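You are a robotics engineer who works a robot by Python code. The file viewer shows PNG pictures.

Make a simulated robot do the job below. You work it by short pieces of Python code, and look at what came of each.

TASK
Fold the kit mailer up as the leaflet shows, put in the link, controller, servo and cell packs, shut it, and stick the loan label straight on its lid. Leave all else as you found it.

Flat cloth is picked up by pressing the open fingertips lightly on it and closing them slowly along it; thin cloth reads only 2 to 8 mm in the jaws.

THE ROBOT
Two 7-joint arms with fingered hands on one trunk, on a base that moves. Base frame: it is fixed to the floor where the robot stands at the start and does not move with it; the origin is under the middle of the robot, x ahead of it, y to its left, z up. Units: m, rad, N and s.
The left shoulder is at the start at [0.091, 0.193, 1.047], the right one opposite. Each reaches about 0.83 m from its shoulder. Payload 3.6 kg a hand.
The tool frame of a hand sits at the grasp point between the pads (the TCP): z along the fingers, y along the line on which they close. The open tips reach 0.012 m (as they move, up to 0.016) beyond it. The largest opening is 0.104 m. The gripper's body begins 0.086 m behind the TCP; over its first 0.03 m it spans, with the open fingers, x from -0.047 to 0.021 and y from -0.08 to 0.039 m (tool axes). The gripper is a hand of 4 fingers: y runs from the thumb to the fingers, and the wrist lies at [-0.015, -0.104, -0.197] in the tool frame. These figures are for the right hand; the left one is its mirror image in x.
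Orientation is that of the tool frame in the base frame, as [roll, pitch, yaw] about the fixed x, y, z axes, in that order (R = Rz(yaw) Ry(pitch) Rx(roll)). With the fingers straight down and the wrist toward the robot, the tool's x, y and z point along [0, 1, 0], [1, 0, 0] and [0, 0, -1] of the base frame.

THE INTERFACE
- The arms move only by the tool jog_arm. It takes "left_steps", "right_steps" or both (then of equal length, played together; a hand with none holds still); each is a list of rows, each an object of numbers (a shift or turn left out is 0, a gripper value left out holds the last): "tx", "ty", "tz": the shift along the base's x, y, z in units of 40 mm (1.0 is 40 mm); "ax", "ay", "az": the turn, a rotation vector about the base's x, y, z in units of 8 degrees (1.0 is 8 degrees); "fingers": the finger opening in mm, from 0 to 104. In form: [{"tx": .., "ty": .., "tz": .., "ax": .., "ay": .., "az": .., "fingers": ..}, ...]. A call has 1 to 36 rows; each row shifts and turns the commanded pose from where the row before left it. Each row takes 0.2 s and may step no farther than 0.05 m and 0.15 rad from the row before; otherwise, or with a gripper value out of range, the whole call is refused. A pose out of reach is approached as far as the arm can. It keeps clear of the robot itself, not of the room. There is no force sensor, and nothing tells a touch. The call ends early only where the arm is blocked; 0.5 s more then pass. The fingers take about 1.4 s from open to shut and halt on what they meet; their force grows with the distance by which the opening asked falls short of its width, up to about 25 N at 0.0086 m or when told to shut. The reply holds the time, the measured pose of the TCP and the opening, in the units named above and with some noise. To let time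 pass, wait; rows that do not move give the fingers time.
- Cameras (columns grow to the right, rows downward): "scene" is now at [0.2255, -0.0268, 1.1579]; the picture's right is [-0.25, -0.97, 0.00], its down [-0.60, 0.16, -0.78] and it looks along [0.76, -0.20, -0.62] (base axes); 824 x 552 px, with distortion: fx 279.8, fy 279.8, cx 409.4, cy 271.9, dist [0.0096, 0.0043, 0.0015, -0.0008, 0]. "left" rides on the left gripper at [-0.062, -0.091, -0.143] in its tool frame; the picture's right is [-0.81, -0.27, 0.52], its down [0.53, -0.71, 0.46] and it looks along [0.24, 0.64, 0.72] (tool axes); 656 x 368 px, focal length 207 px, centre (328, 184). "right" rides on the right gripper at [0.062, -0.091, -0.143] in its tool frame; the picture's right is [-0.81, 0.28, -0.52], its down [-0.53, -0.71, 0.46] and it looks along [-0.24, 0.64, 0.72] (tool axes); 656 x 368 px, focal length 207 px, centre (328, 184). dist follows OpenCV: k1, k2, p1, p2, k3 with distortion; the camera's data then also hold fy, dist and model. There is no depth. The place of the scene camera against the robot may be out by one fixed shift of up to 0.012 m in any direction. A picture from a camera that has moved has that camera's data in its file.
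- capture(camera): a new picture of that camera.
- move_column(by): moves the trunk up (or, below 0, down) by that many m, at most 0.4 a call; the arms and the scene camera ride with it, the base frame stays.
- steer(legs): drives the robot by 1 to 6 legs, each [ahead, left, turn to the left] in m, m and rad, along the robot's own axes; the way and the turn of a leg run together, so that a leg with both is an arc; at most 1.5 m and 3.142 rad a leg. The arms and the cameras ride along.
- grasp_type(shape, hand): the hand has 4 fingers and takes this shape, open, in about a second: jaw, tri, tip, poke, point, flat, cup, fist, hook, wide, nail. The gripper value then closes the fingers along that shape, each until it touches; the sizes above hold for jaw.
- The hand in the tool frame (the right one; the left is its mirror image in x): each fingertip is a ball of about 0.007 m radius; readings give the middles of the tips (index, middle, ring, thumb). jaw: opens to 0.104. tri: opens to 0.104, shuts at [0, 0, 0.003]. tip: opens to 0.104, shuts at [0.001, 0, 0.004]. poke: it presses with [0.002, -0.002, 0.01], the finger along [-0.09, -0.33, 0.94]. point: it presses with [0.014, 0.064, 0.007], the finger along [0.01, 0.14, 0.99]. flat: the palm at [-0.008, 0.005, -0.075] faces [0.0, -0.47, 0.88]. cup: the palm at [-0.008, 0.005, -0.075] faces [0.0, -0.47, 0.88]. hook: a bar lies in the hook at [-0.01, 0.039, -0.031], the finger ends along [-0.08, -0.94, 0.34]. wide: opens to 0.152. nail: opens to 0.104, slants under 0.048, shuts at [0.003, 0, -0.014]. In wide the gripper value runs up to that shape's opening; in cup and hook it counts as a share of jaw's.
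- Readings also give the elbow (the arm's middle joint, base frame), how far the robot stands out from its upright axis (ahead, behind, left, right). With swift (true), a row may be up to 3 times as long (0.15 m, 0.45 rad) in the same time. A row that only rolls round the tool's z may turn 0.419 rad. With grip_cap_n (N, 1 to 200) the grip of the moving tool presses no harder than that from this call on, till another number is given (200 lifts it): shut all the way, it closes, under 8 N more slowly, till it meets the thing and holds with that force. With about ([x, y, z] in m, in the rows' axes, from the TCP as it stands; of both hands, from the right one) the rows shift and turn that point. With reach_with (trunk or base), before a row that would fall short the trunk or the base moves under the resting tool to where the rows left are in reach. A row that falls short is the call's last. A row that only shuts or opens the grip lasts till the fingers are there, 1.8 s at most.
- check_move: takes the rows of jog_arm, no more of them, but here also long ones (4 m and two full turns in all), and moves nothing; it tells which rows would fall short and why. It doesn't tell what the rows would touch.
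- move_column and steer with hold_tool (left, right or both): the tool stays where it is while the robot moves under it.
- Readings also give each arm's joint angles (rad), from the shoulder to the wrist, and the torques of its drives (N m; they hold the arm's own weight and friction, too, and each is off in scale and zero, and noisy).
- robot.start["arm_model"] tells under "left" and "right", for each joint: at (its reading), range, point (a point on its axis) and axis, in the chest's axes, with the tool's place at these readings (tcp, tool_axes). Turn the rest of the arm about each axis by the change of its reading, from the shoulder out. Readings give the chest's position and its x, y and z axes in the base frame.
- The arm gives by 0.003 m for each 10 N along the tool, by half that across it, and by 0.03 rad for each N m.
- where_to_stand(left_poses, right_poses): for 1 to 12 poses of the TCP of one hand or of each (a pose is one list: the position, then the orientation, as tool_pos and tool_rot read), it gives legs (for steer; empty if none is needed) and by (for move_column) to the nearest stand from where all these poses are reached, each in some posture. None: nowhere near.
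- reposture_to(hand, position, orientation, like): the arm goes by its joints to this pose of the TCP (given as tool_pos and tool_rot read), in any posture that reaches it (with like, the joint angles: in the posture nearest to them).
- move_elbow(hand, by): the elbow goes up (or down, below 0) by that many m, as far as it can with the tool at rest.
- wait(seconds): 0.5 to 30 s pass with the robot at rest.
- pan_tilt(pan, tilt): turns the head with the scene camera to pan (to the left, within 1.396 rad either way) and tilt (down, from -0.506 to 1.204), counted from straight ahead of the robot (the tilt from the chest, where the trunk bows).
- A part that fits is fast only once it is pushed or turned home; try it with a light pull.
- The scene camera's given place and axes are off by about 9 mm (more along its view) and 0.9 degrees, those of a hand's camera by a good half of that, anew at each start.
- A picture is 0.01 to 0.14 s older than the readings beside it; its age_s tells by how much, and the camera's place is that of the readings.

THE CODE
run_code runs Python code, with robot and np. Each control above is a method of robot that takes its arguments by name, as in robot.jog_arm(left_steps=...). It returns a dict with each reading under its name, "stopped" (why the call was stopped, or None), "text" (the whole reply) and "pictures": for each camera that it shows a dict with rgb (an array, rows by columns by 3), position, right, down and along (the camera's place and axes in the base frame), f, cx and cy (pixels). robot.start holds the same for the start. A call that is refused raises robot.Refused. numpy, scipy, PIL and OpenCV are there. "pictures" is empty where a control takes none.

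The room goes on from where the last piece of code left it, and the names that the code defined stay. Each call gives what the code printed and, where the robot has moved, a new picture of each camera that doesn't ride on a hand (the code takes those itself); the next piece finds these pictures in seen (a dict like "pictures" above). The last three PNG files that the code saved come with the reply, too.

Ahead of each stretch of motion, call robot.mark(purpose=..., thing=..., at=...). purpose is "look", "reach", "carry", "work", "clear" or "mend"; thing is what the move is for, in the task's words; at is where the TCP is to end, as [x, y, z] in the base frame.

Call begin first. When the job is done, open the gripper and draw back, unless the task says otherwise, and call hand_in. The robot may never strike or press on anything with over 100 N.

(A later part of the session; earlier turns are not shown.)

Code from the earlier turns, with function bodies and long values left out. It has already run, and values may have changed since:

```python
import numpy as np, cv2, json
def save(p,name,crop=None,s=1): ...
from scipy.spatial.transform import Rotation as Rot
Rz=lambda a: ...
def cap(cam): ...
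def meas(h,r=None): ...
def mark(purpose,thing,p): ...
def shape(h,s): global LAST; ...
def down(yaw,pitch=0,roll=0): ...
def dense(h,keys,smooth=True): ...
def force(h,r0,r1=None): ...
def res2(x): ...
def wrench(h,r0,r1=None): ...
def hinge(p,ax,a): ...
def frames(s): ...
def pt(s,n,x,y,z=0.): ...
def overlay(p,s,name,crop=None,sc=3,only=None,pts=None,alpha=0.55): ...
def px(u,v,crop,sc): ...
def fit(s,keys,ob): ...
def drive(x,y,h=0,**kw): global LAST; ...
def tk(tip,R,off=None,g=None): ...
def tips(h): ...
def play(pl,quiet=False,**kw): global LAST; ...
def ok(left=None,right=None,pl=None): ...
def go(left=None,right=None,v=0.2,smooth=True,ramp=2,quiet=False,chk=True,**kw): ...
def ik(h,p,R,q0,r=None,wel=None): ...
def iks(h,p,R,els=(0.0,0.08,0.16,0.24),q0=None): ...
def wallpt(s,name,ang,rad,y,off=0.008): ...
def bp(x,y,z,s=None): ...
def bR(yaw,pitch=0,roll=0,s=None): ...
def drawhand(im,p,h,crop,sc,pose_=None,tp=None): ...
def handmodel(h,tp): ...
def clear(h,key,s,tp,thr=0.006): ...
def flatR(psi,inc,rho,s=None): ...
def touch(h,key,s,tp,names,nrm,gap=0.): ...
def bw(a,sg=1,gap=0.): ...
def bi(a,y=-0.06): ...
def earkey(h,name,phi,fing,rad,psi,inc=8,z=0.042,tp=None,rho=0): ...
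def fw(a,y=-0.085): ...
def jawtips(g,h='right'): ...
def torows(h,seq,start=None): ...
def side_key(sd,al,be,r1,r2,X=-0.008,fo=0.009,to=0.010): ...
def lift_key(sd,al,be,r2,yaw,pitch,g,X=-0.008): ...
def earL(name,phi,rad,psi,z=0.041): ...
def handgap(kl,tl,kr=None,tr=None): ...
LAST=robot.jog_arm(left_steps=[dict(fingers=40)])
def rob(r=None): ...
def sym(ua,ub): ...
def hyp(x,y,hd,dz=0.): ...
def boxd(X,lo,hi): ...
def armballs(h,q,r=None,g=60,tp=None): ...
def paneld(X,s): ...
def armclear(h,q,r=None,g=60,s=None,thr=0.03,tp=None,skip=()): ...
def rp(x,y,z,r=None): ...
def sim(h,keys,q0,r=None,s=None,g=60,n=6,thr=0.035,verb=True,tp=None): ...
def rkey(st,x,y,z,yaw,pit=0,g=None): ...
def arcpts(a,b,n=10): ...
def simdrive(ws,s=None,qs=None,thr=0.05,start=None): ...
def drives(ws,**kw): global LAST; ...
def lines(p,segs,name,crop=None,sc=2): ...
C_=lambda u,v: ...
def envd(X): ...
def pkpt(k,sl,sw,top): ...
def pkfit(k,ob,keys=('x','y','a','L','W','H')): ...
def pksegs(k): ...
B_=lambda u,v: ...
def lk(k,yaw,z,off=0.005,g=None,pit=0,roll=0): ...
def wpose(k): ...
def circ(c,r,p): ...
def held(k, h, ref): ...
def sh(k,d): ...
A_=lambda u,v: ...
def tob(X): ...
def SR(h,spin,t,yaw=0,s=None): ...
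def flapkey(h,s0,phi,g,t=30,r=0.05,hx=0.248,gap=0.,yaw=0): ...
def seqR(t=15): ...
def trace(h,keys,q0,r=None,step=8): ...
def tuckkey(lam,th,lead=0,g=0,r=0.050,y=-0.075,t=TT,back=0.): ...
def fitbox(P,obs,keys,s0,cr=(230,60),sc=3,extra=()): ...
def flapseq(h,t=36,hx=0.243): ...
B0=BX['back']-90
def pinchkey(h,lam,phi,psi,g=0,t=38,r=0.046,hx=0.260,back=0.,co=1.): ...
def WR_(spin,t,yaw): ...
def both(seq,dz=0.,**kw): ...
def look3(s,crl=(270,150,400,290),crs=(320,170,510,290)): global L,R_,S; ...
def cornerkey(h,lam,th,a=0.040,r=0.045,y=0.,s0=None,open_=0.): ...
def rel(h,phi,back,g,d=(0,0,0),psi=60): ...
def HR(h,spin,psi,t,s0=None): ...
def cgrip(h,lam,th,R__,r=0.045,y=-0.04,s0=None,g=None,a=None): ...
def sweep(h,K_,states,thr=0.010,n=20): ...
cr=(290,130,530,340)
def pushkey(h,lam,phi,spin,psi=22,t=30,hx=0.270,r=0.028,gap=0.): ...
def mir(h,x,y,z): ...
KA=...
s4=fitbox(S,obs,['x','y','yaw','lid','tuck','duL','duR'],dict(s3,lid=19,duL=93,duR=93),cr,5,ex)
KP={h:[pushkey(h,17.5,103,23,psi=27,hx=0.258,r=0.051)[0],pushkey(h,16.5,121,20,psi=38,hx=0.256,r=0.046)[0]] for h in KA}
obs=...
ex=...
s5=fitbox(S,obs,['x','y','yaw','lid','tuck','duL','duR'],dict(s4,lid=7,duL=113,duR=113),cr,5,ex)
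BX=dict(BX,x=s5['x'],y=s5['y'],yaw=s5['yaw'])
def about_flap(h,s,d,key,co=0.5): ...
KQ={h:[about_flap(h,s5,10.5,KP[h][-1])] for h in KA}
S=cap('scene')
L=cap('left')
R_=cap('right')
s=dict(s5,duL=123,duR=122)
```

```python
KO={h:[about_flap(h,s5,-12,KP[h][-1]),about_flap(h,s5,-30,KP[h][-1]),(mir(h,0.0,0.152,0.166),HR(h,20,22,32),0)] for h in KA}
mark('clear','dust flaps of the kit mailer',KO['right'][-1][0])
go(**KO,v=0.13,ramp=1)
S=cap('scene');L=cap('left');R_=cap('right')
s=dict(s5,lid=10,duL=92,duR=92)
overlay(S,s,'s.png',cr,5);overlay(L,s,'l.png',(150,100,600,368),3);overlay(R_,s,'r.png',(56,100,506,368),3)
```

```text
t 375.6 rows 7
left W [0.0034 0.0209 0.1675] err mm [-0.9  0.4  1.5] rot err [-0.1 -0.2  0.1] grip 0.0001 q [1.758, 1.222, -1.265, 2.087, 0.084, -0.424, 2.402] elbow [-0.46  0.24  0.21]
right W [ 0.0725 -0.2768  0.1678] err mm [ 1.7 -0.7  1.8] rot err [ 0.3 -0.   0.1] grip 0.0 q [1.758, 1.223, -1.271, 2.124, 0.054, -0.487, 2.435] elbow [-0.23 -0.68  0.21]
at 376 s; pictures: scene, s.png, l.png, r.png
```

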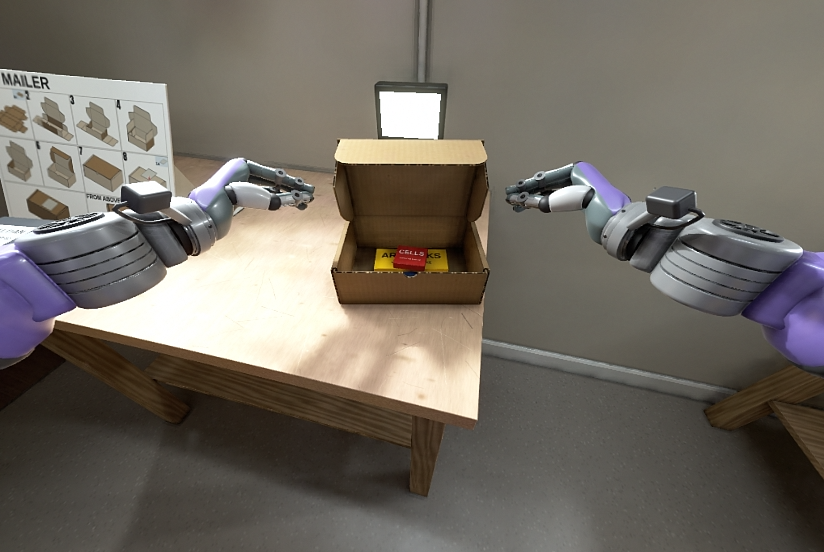

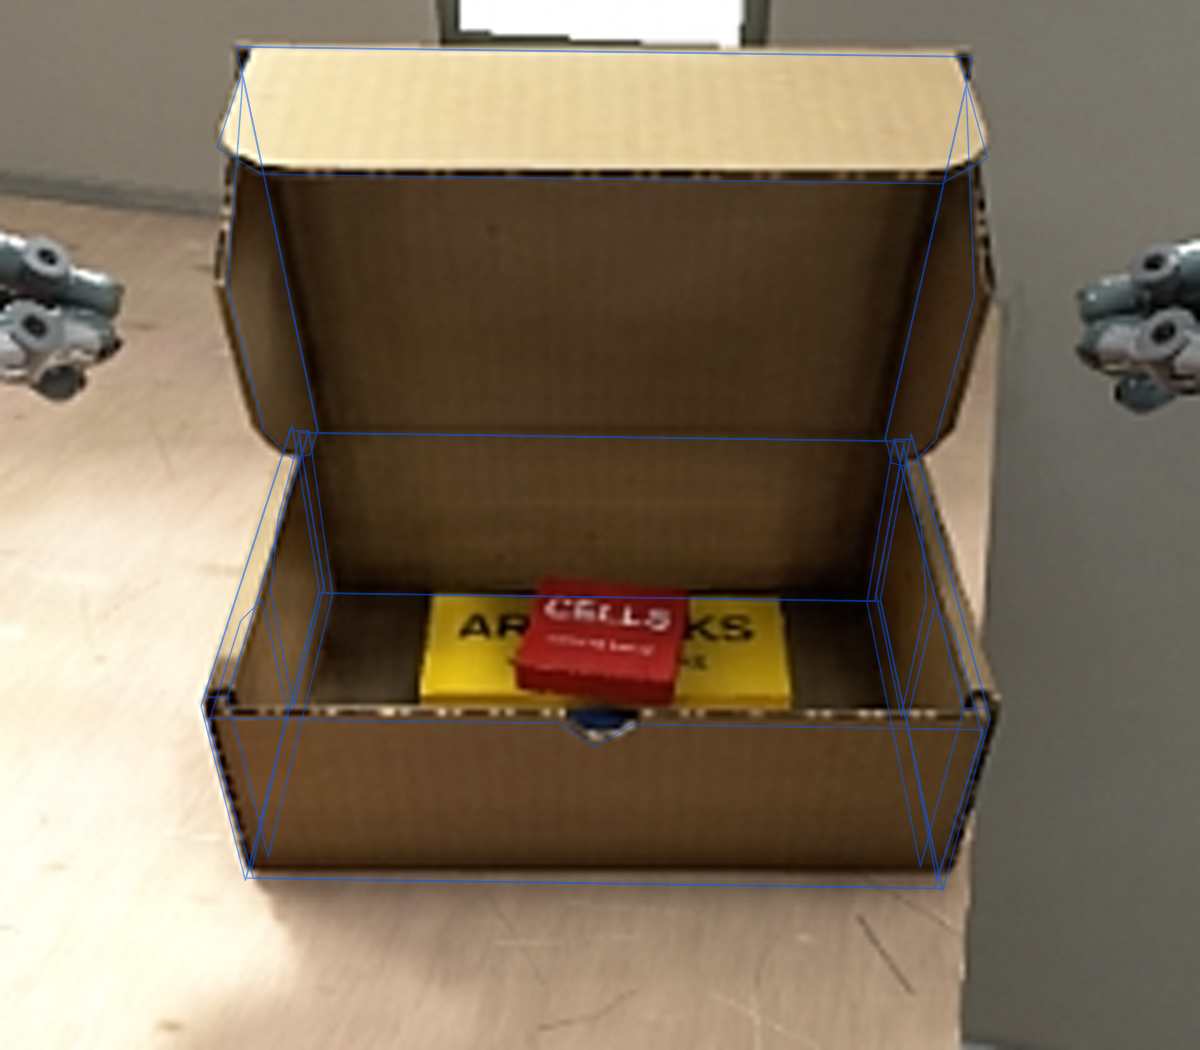

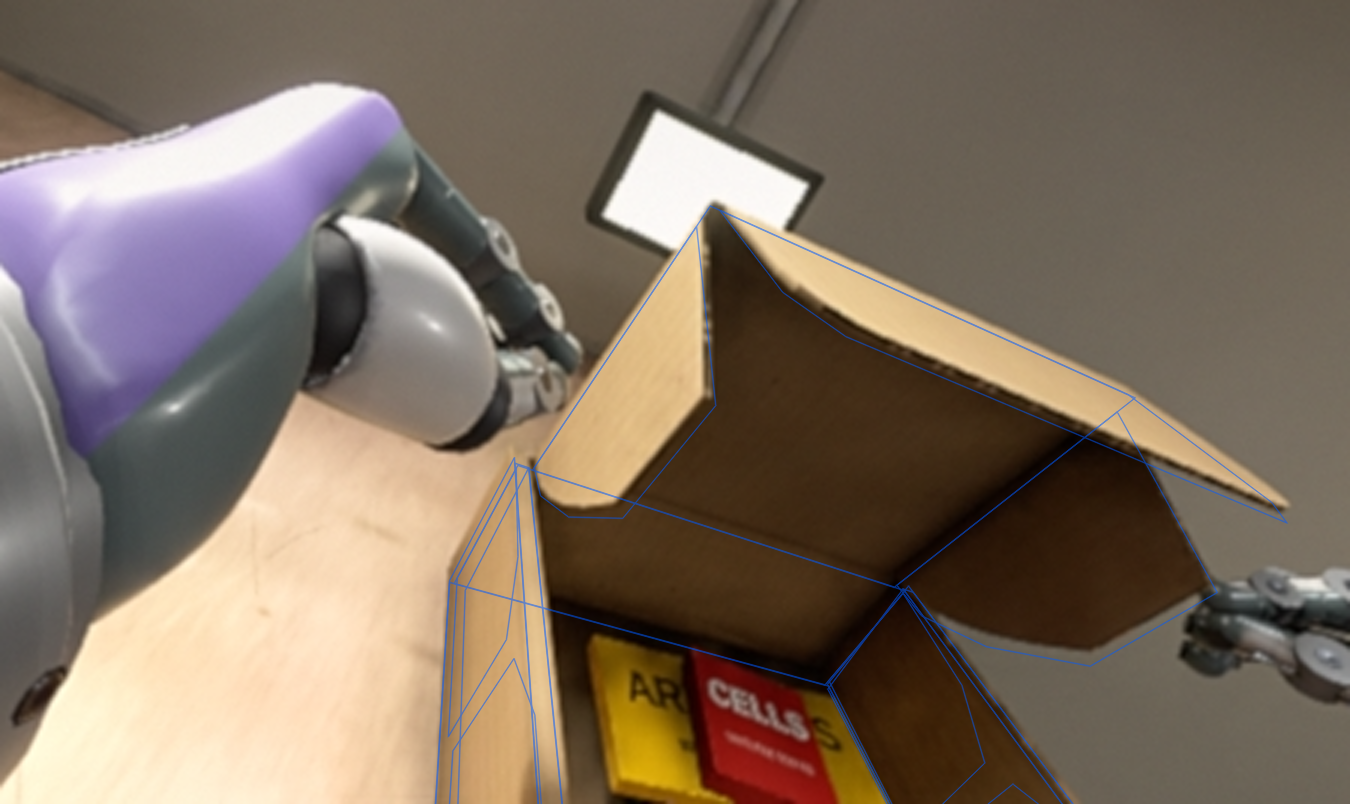

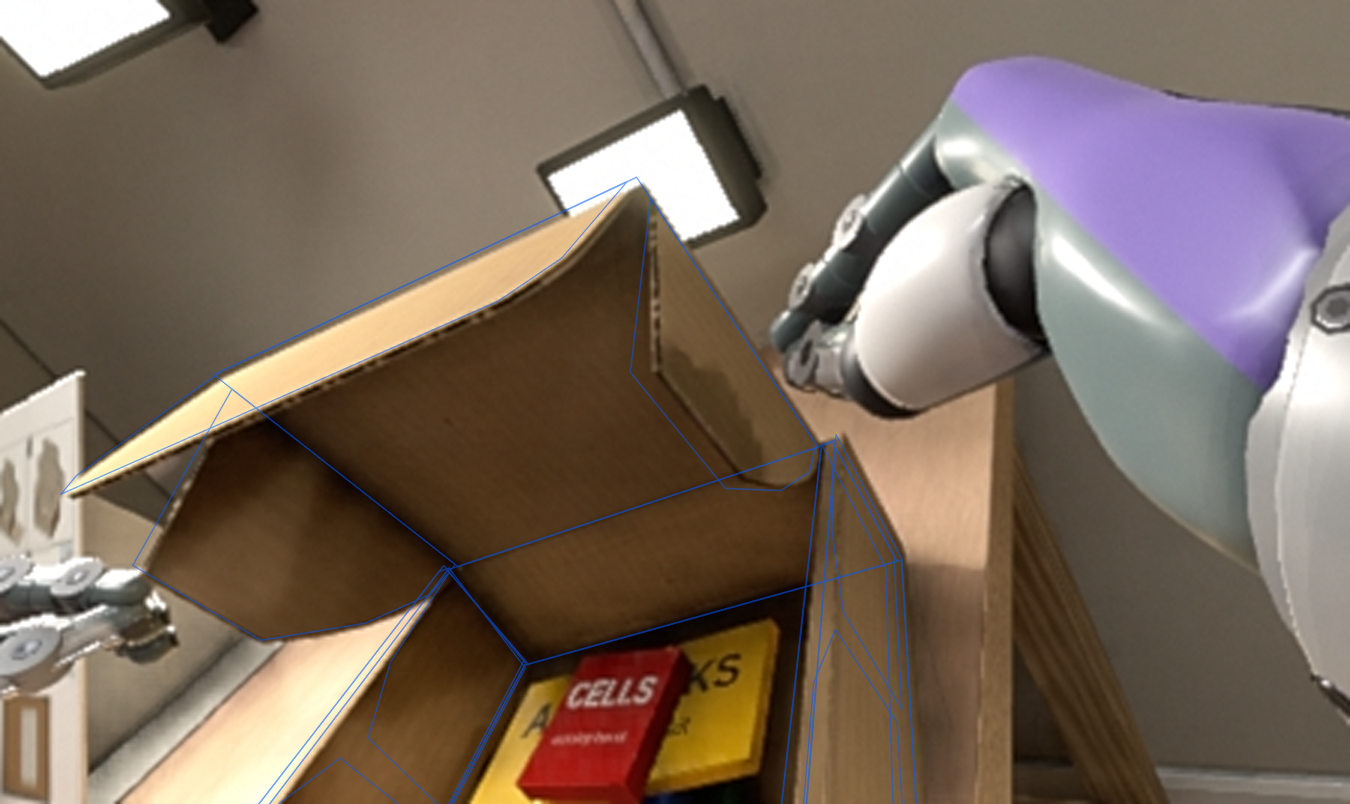

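```python
obs=[('front',-0.077,0.1165,250,868),('front',-0.077,-0.1165,950,872),('front',-0.156,0.1145,213,712),('front',-0.156,-0.1145,990,716),
('lid',0.155,0.107,316,432),('lid',0.155,-0.107,892,436),('lid',0.305,0.107,238,49),('lid',0.305,-0.107,970,56),
('tuck',0.375,0.088,268,168),('tuck',0.375,-0.088,935,175),('duL',0.274,0.176,220,285),('duR',0.274,-0.176,991,290)]
ex=[(L,'duL',0.274,0.176,px(708,398,(150,100),3)),(L,'duR',0.274,-0.176,px(1216,590,(150,100),3))]
s6=fitbox(S,obs,['x','y','yaw','lid','tuck','duL','duR'],dict(s5,lid=10,duL=90,duR=90),cr,5,ex)
BX=dict(BX,x=s6['x'],y=s6['y'],yaw=s6['yaw'])
CS=[(11,86,-27),(22,92,-14),(34,99,1),(46,105,15),(58,108,28),(68,108,37)]
def CG(lam,th,sp,t=55,y=-0.028,r=0.042,psi=-5): return cgrip('right',lam,th,HR('right',sp,psi,t),r=r,y=y)
for a_ in CS:
    k,s,Lc=CG(*a_);print(a_,'g %.0f'%k[2],tob(k[0]).round(3),'a',(305-Lc[:,0]*1000).round(0),'y',(Lc[:,1]*1000).round(0),'gap',(-Lc[:,2]*1000-8.5).round(0),clear('right',k,s,jawtips(k[2]),0.012))
k0=CG(*CS[0])[0];up=k0[1]@np.array([0,0,-1.]);
KG=[(bp(0.02,-0.175,0.225),HR('right',3,10,42),55),(k0[0]+Rz(BX['yaw'])@[0.022,-0.045,0.042],HR('right',-20,-3,52),80),(k0[0]+Rz(BX['yaw'])@[0.008,-0.003,0.014],k0[1],k0[2]+8)]
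sweep('right',KG,[s6],n=40)
trace('right',KG+[CG(*a_)[0] for a_ in CS],LAST['right_joint angles']);sim('right',KG+[CG(*a_)[0] for a_ in CS],LAST['right_joint angles'])
print(ok(right=KG+[CG(*a_)[0] for a_ in CS]))
```

```text
fit {'x': 0.0411, 'y': -0.1279, 'yaw': 13.1197, 'lid': 10.3147, 'tuck': 85.4584, 'duL': 89.5201, 'duR': 87.8325} res [0.6, 0.8, -1.5, 1.2, 0.2, 0.0, -0.9, 0.6, 0.7, -0.6, -1.7, -0.3, 0.2, -0.8, 0.3, -0.7, -0.2, 0.2, 1.7, 0.2, 0.4, -0.3, 0.3, 0.2, -0.6, 0.8, -0.2, -0.6]
(11, 86, -27) g 55 [ 0.037 -0.026  0.215] a [29. 38. 44.] y [-16. -30. -46.] gap [ 6.  1. -1.] ['lid:R0 -2', 'tuck:T0 -2']
(22, 92, -14) g 54 [ 0.012 -0.026  0.202] a [31. 40. 47.] y [-17. -30. -46.] gap [ 6.  1. -1.] ['lid:R0 -1', 'tuck:T0 -2']
(34, 99, 1) g 52 [-0.011 -0.026  0.184] a [32. 41. 48.] y [-17. -30. -46.] gap [ 5.  1. -1.] ['lid:R0 -1', 'tuck:T0 -2']
(46, 105, 15) g 50 [-0.029 -0.027  0.161] a [33. 43. 49.] y [-17. -30. -47.] gap [ 5.  1. -1.] ['lid:R0 -1', 'tuck:T0 -2']
(58, 108, 28) g 49 [-0.042 -0.027  0.137] a [34. 43. 50.] y [-17. -31. -47.] gap [ 5.  1. -1.] ['lid:R0 -1', 'tuck:T0 -2']
(68, 108, 37) g 49 [-0.05  -0.027  0.115] a [35. 45. 52.] y [-17. -31. -47.] gap [ 5.  1. -1.] ['front:T0 5', 'lid:R0 -1', 'tuck:T0 -2']
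err 0.000 maxstep 0.47 min|q6| 0.44 elbow-table 0.302 qmin [ 1.8  0.3 -1.5  0.8  0.  -1.4  0.8] qmax [ 2.4  1.2 -1.3  2.2  2.  -0.4  2.4] end [ 1.8  0.9 -1.4  2.2  0.  -0.8  1.8]
[ 0.1   -0.294  0.225] q [ 2.36  1.12 -1.52  1.76  1.58 -0.71  1.17] err 0.000 el [-0.2  -0.66  0.28] {}
[ 0.115 -0.184  0.257] q [ 2.46  0.47 -1.47  0.91  1.96 -1.32  0.77] err 0.000 el [-0.12 -0.48  0.33] {}
[ 0.092 -0.146  0.229] q [ 2.43  0.35 -1.49  0.83  1.99 -1.39  0.79] err 0.000 el [-0.12 -0.44  0.33] {}
[ 0.083 -0.145  0.215] q [ 2.41  0.39 -1.5   0.94  1.98 -1.34  0.84] err 0.000 el [-0.11 -0.46  0.32] {}
[ 0.059 -0.151  0.202] q [ 2.41  0.61 -1.53  1.42  1.79 -1.08  1.02] err 0.000 el [-0.12 -0.53  0.31] {}
[ 0.037 -0.156  0.184] q [ 2.39  0.77 -1.58  1.79  1.43 -0.84  1.26] err 0.000 el [-0.14 -0.57  0.3 ] {}
[ 0.019 -0.16   0.161] q [ 2.28  0.87 -1.58  2.04  0.92 -0.76  1.54] err 0.000 el [-0.15 -0.6   0.27] {}
[ 0.006 -0.163  0.137] q [ 2.07  0.93 -1.53  2.2   0.39 -0.77  1.74] err 0.000 el [-0.16 -0.61  0.23] {}
[-0.001 -0.165  0.115] q [ 1.88  0.94 -1.49  2.25  0.01 -0.78  1.84] err 0.000 el [-0.17 -0.62  0.19] {}
True
at 378 s; pictures: scene
```

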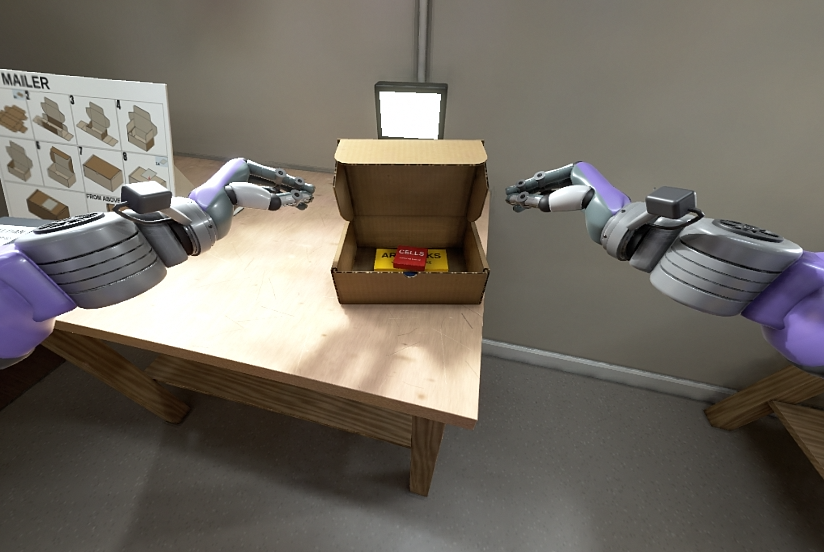

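```python
mark('reach','lid of the kit mailer',KG[-1][0])
go(right=KG,v=0.22,quiet=True)
ks=[CG(11,86,-27)[0],CG(21,90,-16)[0],CG(31,94,-4)[0]]
mark('work','lid of the kit mailer',ks[-1][0])
go(right=ks,v=0.10)
print(LAST['right_fingertips'])
S=cap('scene');L=cap('left');R_=cap('right')
s=dict(s6,lid=31-B0,tuck=94,duL=90,duR=90)
overlay(S,s,'s.png',cr,5);overlay(L,s,'l.png',(150,100,600,368),3);overlay(R_,s,'r.png',(56,100,506,368),3)
```

```text
t 383.4 rows 10
right W [ 0.044  -0.1544  0.1901] err mm [2.8 0.6 0. ] rot err [ 0.   0.1 -0.2] grip 0.0544 q [2.578, 0.712, -1.777, 1.674, 1.698, -0.798, 1.159] elbow [-0.14 -0.56  0.34]
[[0.0061, 0.033, 0.0041], [-0.011, 0.0374, 0.0046], [-0.0282, 0.0398, 0.0008], [0.0002, -0.0327, 0.0025]]
at 384 s; pictures: scene, s.png, l.png, r.png
```

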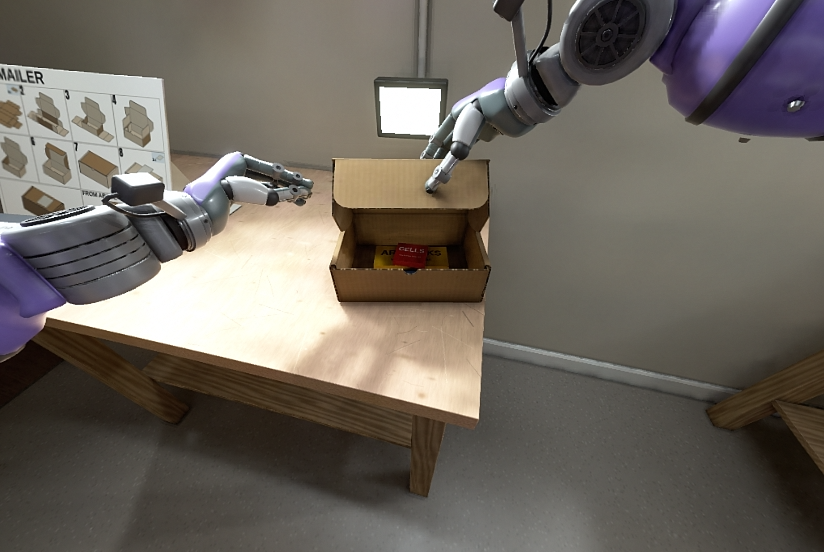

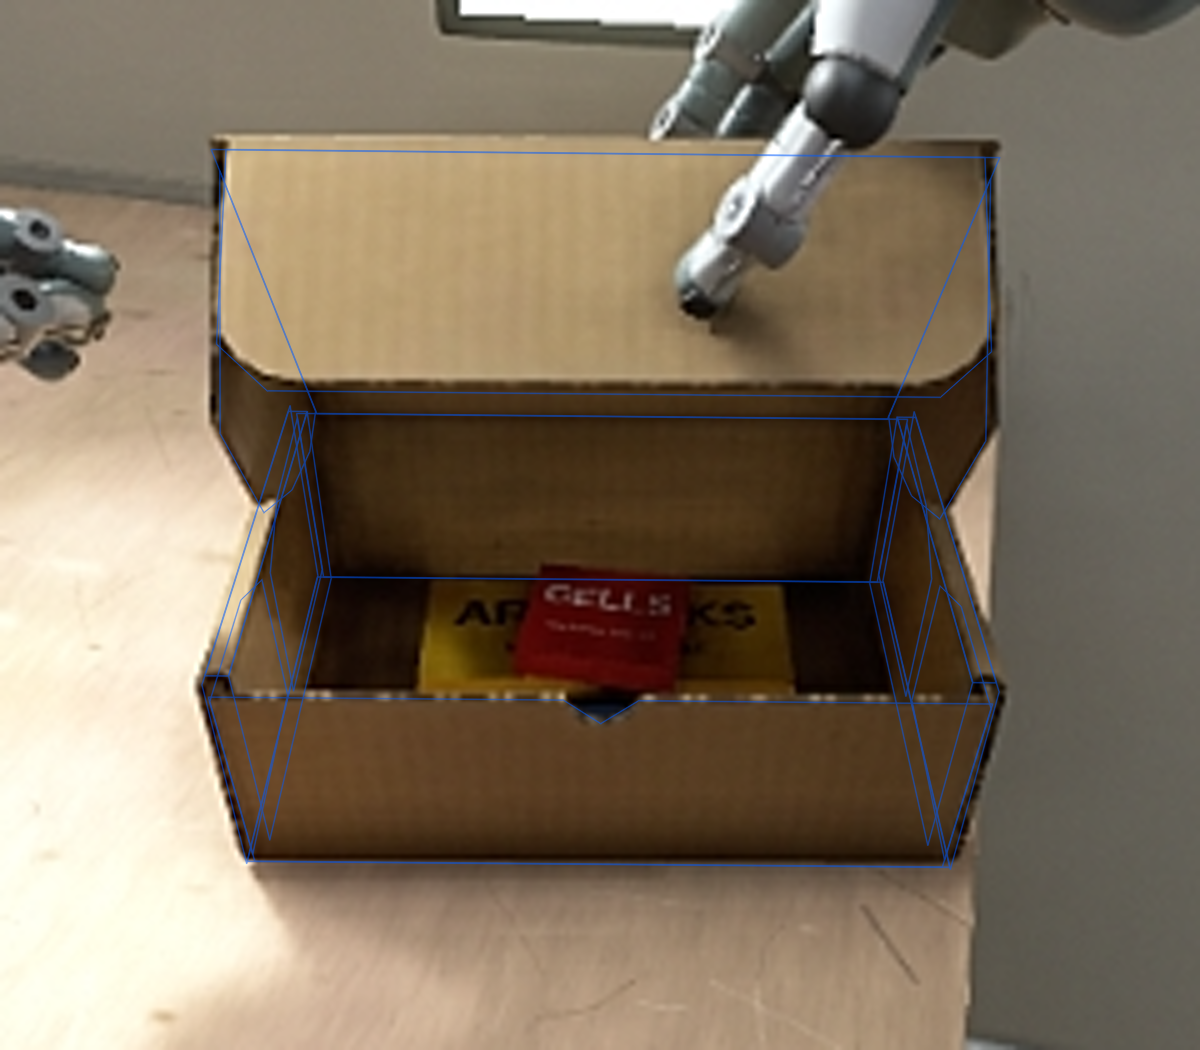

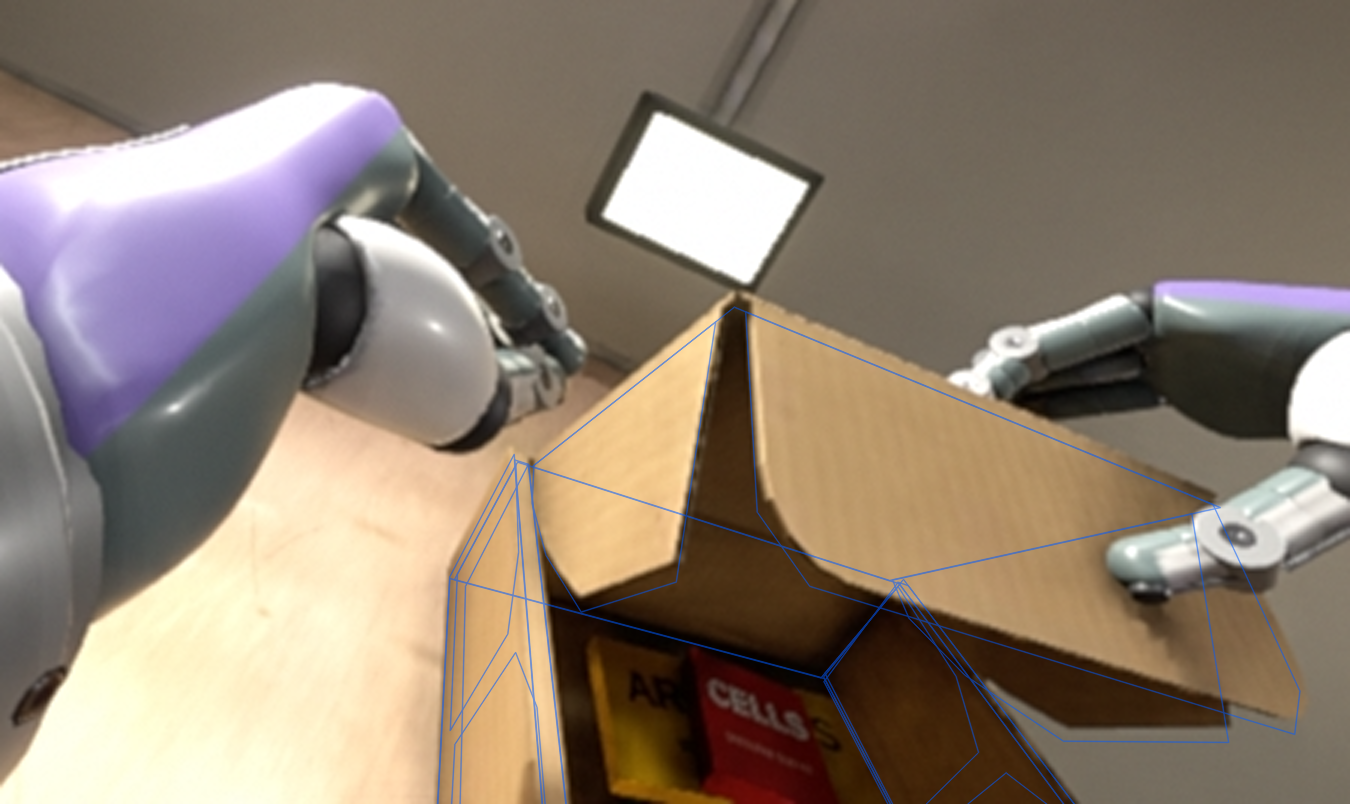

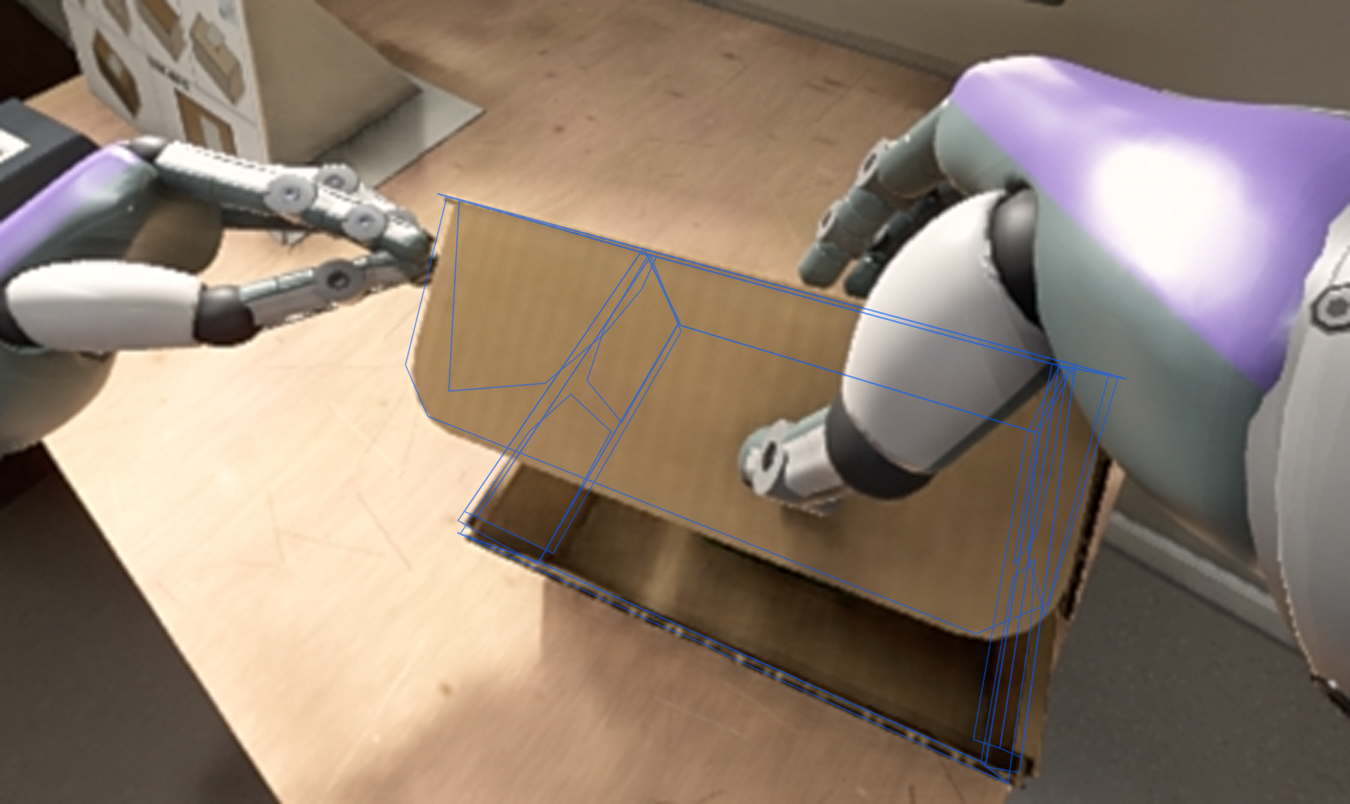

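```python
ks=[CG(40,100,7)[0],CG(49,106,18)[0],CG(57,109,27)[0]]
go(right=ks,v=0.08)
print(LAST['right_fingertips'])
S=cap('scene');L=cap('left');R_=cap('right')
s=dict(s6,lid=55-B0,tuck=109,duL=90,duR=90)
overlay(S,s,'s.png',cr,5);overlay(L,s,'l.png',(250,150,600,368),4);overlay(R_,s,'r.png',(56,100,506,368),3)
```

```text
t 387.2 rows 14
right W [ 0.0075 -0.164   0.139 ] err mm [-0.2 -1.   0.6] rot err [-0.   0.3  0.2] grip 0.0491 q [2.314, 0.922, -1.754, 2.187, 0.403, -0.71, 1.878] elbow [-0.16 -0.61  0.27]
[[0.0066, 0.0305, 0.0038], [-0.0115, 0.0326, 0.0033], [-0.0276, 0.0361, 0.0008], [0.0008, -0.0323, 0.0033]]
at 387 s; pictures: scene, s.png, l.png, r.png
```

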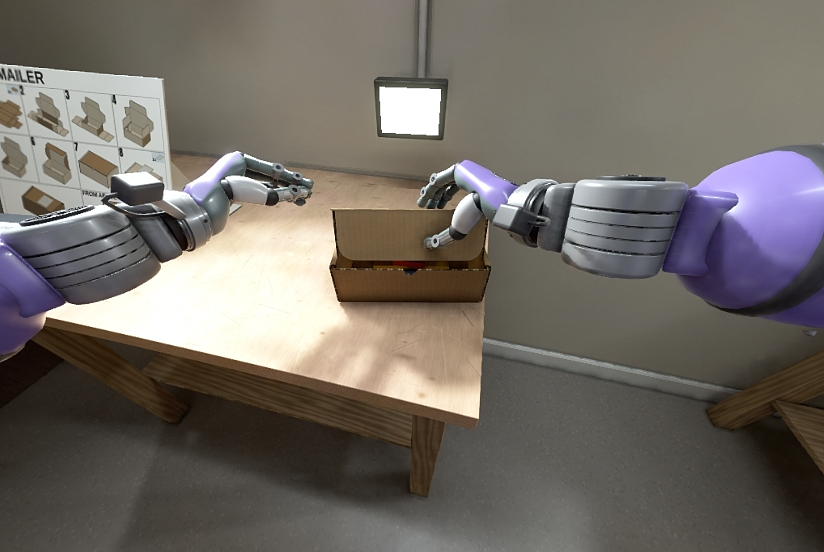

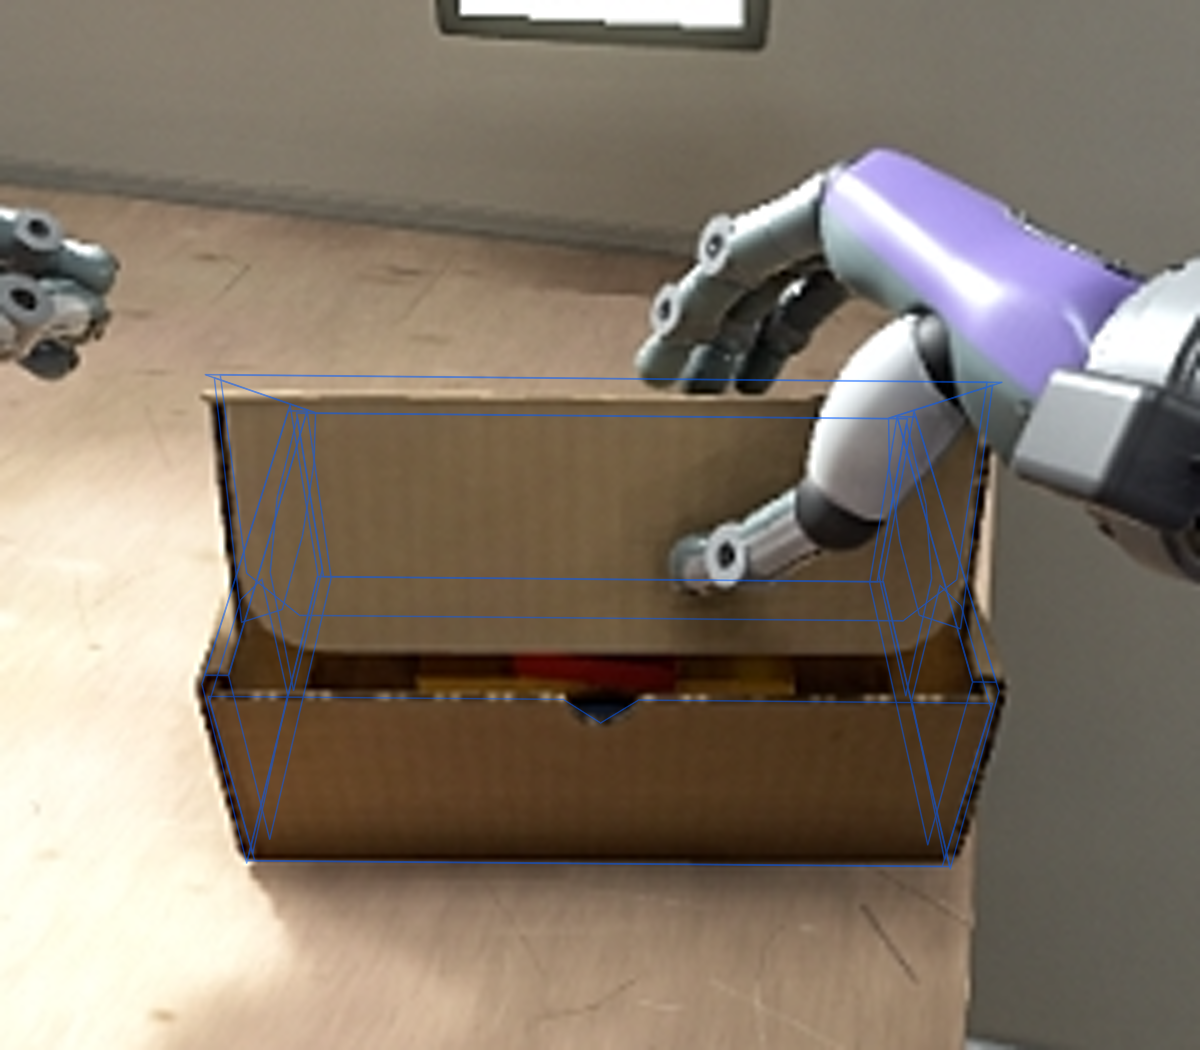

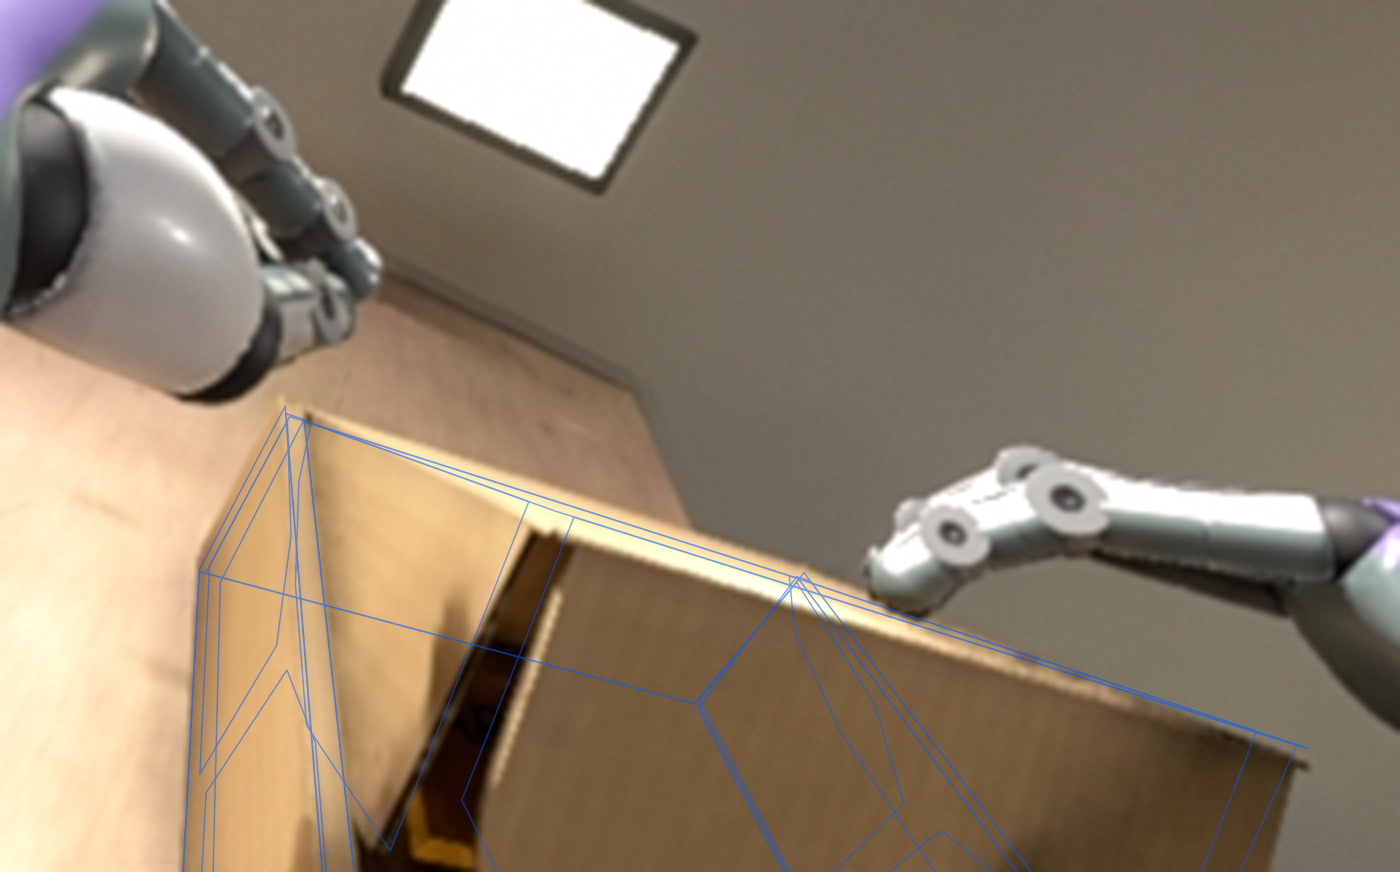

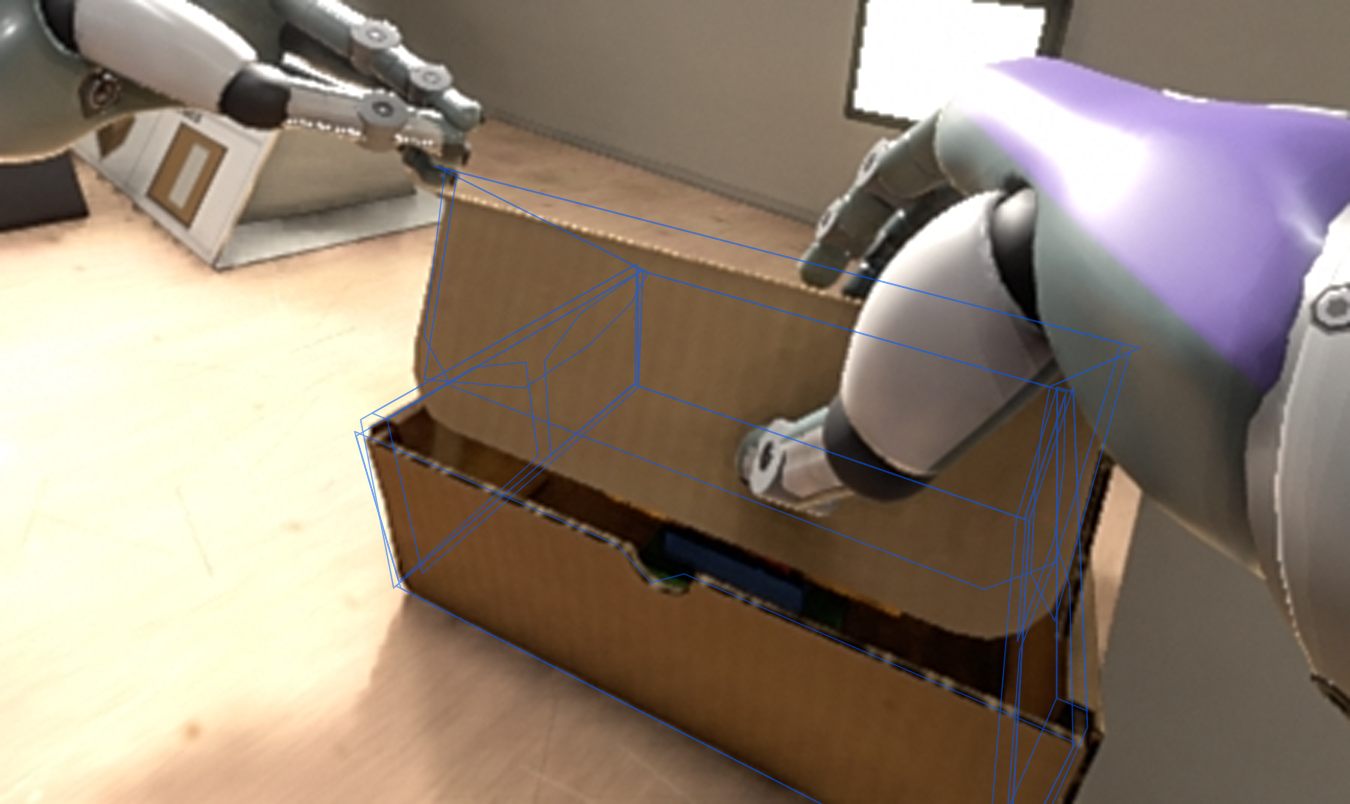

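```python
obs=[('front',-0.077,0.1165,250,858),('front',-0.077,-0.1165,955,863),('front',-0.156,0.1145,208,695),('front',-0.156,-0.1145,995,702),
('lid',0.305,0.107,206,398),('tuck',0.375,0.085,310,650),('tuck',0.375,-0.085,895,654)]
ex=[(L,'lid',0.305,0.107,px(533,533,(250,150),4)),(L,'lid',0.305,-0.107,px(1305,766,(250,150),4)),(L,'tuck',0.360,0.103,px(490,785,(250,150),4))]
s7=fitbox(S,obs,['x','y','yaw','lid','tuck'],dict(s6,lid=57,tuck=109),cr,5,ex)
print('tip',tob(pt(s7,'tuck',0.375,0)).round(4),'front top',tob(pt(s7,'front',-0.156,0)).round(4))
for l in(60,63,66,69): print(l,tob(pt(dict(s7,lid=l-B0),'tuck',0.375,0)).round(4))
k9=CG(69,108,37)[0]
def fingerkey(lam,sp,g,a=0.036,y=-0.025,t=55,psi=-5,pen=0.):
    s=dict(BX,lid=lam-B0,tuck=90,duL=90,duR=90);R__=HR('right',sp,psi,t);tp=jawtips(g)@R__.T;nr=frames(s)['lid'][:3,2]
    p=pt(s,'lid',0.305-a,y)-tp[1];d=(tp[:3]-tp[1])@nr
    return (p-nr*(0.0085+np.sort(d)[1:].mean()-pen),R__,g),s
for a_ in[(72,37,66,0.044,-0.030),(81,37,80,0.043,-0.030),(90,37,90,0.042,-0.030)]:
    k,s=fingerkey(*a_);print(tob(k[0]).round(3),clear('right',k,s,jawtips(k[2]),0.015))
```

```text
fit {'x': 0.044, 'y': -0.1295, 'yaw': 12.3711, 'lid': 56.0356, 'tuck': 104.8987} res [0.8, -1.4, -0.8, 0.2, 1.3, -1.6, 0.1, -0.3, 1.7, -2.5, 0.9, -4.5, 0.4, -3.3, 4.1, -2.2, 0.5, 0.4, -7.5, 5.6]
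tip [-0.0692 -0.0013  0.0945] front top [-0.0795 -0.0012  0.0798]
60 [-0.0698 -0.0013  0.0864]
63 [-0.07   -0.0013  0.0786]
66 [-0.0698 -0.0013  0.0709]
69 [-0.0691 -0.0013  0.0631]
[-0.06  -0.027  0.104] ['front:T0 -1', 'lid:R0 -1', 'tuck:T0 -2']
[-0.072 -0.027  0.085] ['lid:R0 -2', 'tuck:palm 14']
[-0.08  -0.028  0.065] ['lid:R0 -2']
at 387 s; pictures: none, as the robot has not moved
```

```python
ks=[CG(62,108,31)[0],CG(67,107,34)[0],fingerkey(70,26,64,0.043,-0.030)[0],fingerkey(80,21,70,0.042,-0.030)[0],fingerkey(90,18,70,0.041,-0.030)[0]]
for (l,th),k in zip([(62,108),(67,107),(70,100),(80,95),(90,90)],ks): print(l,tob(k[0]).round(3),clear('right',k,dict(BX,lid=l-B0,tuck=th,duL=90,duR=90),jawtips(k[2]),0.012))
mark('work','lid of the kit mailer',ks[-1][0])
go(right=ks,v=0.07)
print(LAST['right_fingertips'])
S=cap('scene');L=cap('left');R_=cap('right')
s=dict(s6,lid=90-B0,tuck=90,duL=90,duR=90)
save(S,'s.png',(310,190,510,320),7);overlay(L,None,'l.png',(250,150,600,368),4);overlay(R_,None,'r.png',(56,100,506,368),3)
```

```text
62 [-0.045 -0.027  0.128] ['lid:R0 -1', 'tuck:T0 -2']
67 [-0.048 -0.026  0.117] ['front:T0 8', 'lid:R0 -1', 'tuck:T0 -2']
70 [-0.061 -0.027  0.116] ['front:T0 11', 'lid:R0 -2']
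80 [-0.072 -0.027  0.102] ['lid:R0 -3']
90 [-0.076 -0.027  0.086] ['lid:R0 -3']
t 390.1 rows 12
right W [-0.0253 -0.1728  0.0864] err mm [ 1.9 -1.3  0.2] rot err [-0.  -0.   0.2] grip 0.0713 q [2.262, 0.935, -1.81, 2.25, 0.433, -0.738, 1.918] elbow [-0.16 -0.62  0.26]
[[0.0054, 0.0415, 0.0039], [-0.0111, 0.0421, 0.0035], [-0.0276, 0.0426, 0.0009], [0.0, -0.0434, 0.0028]]
at 390 s; pictures: scene, s.png, l.png, r.png
```

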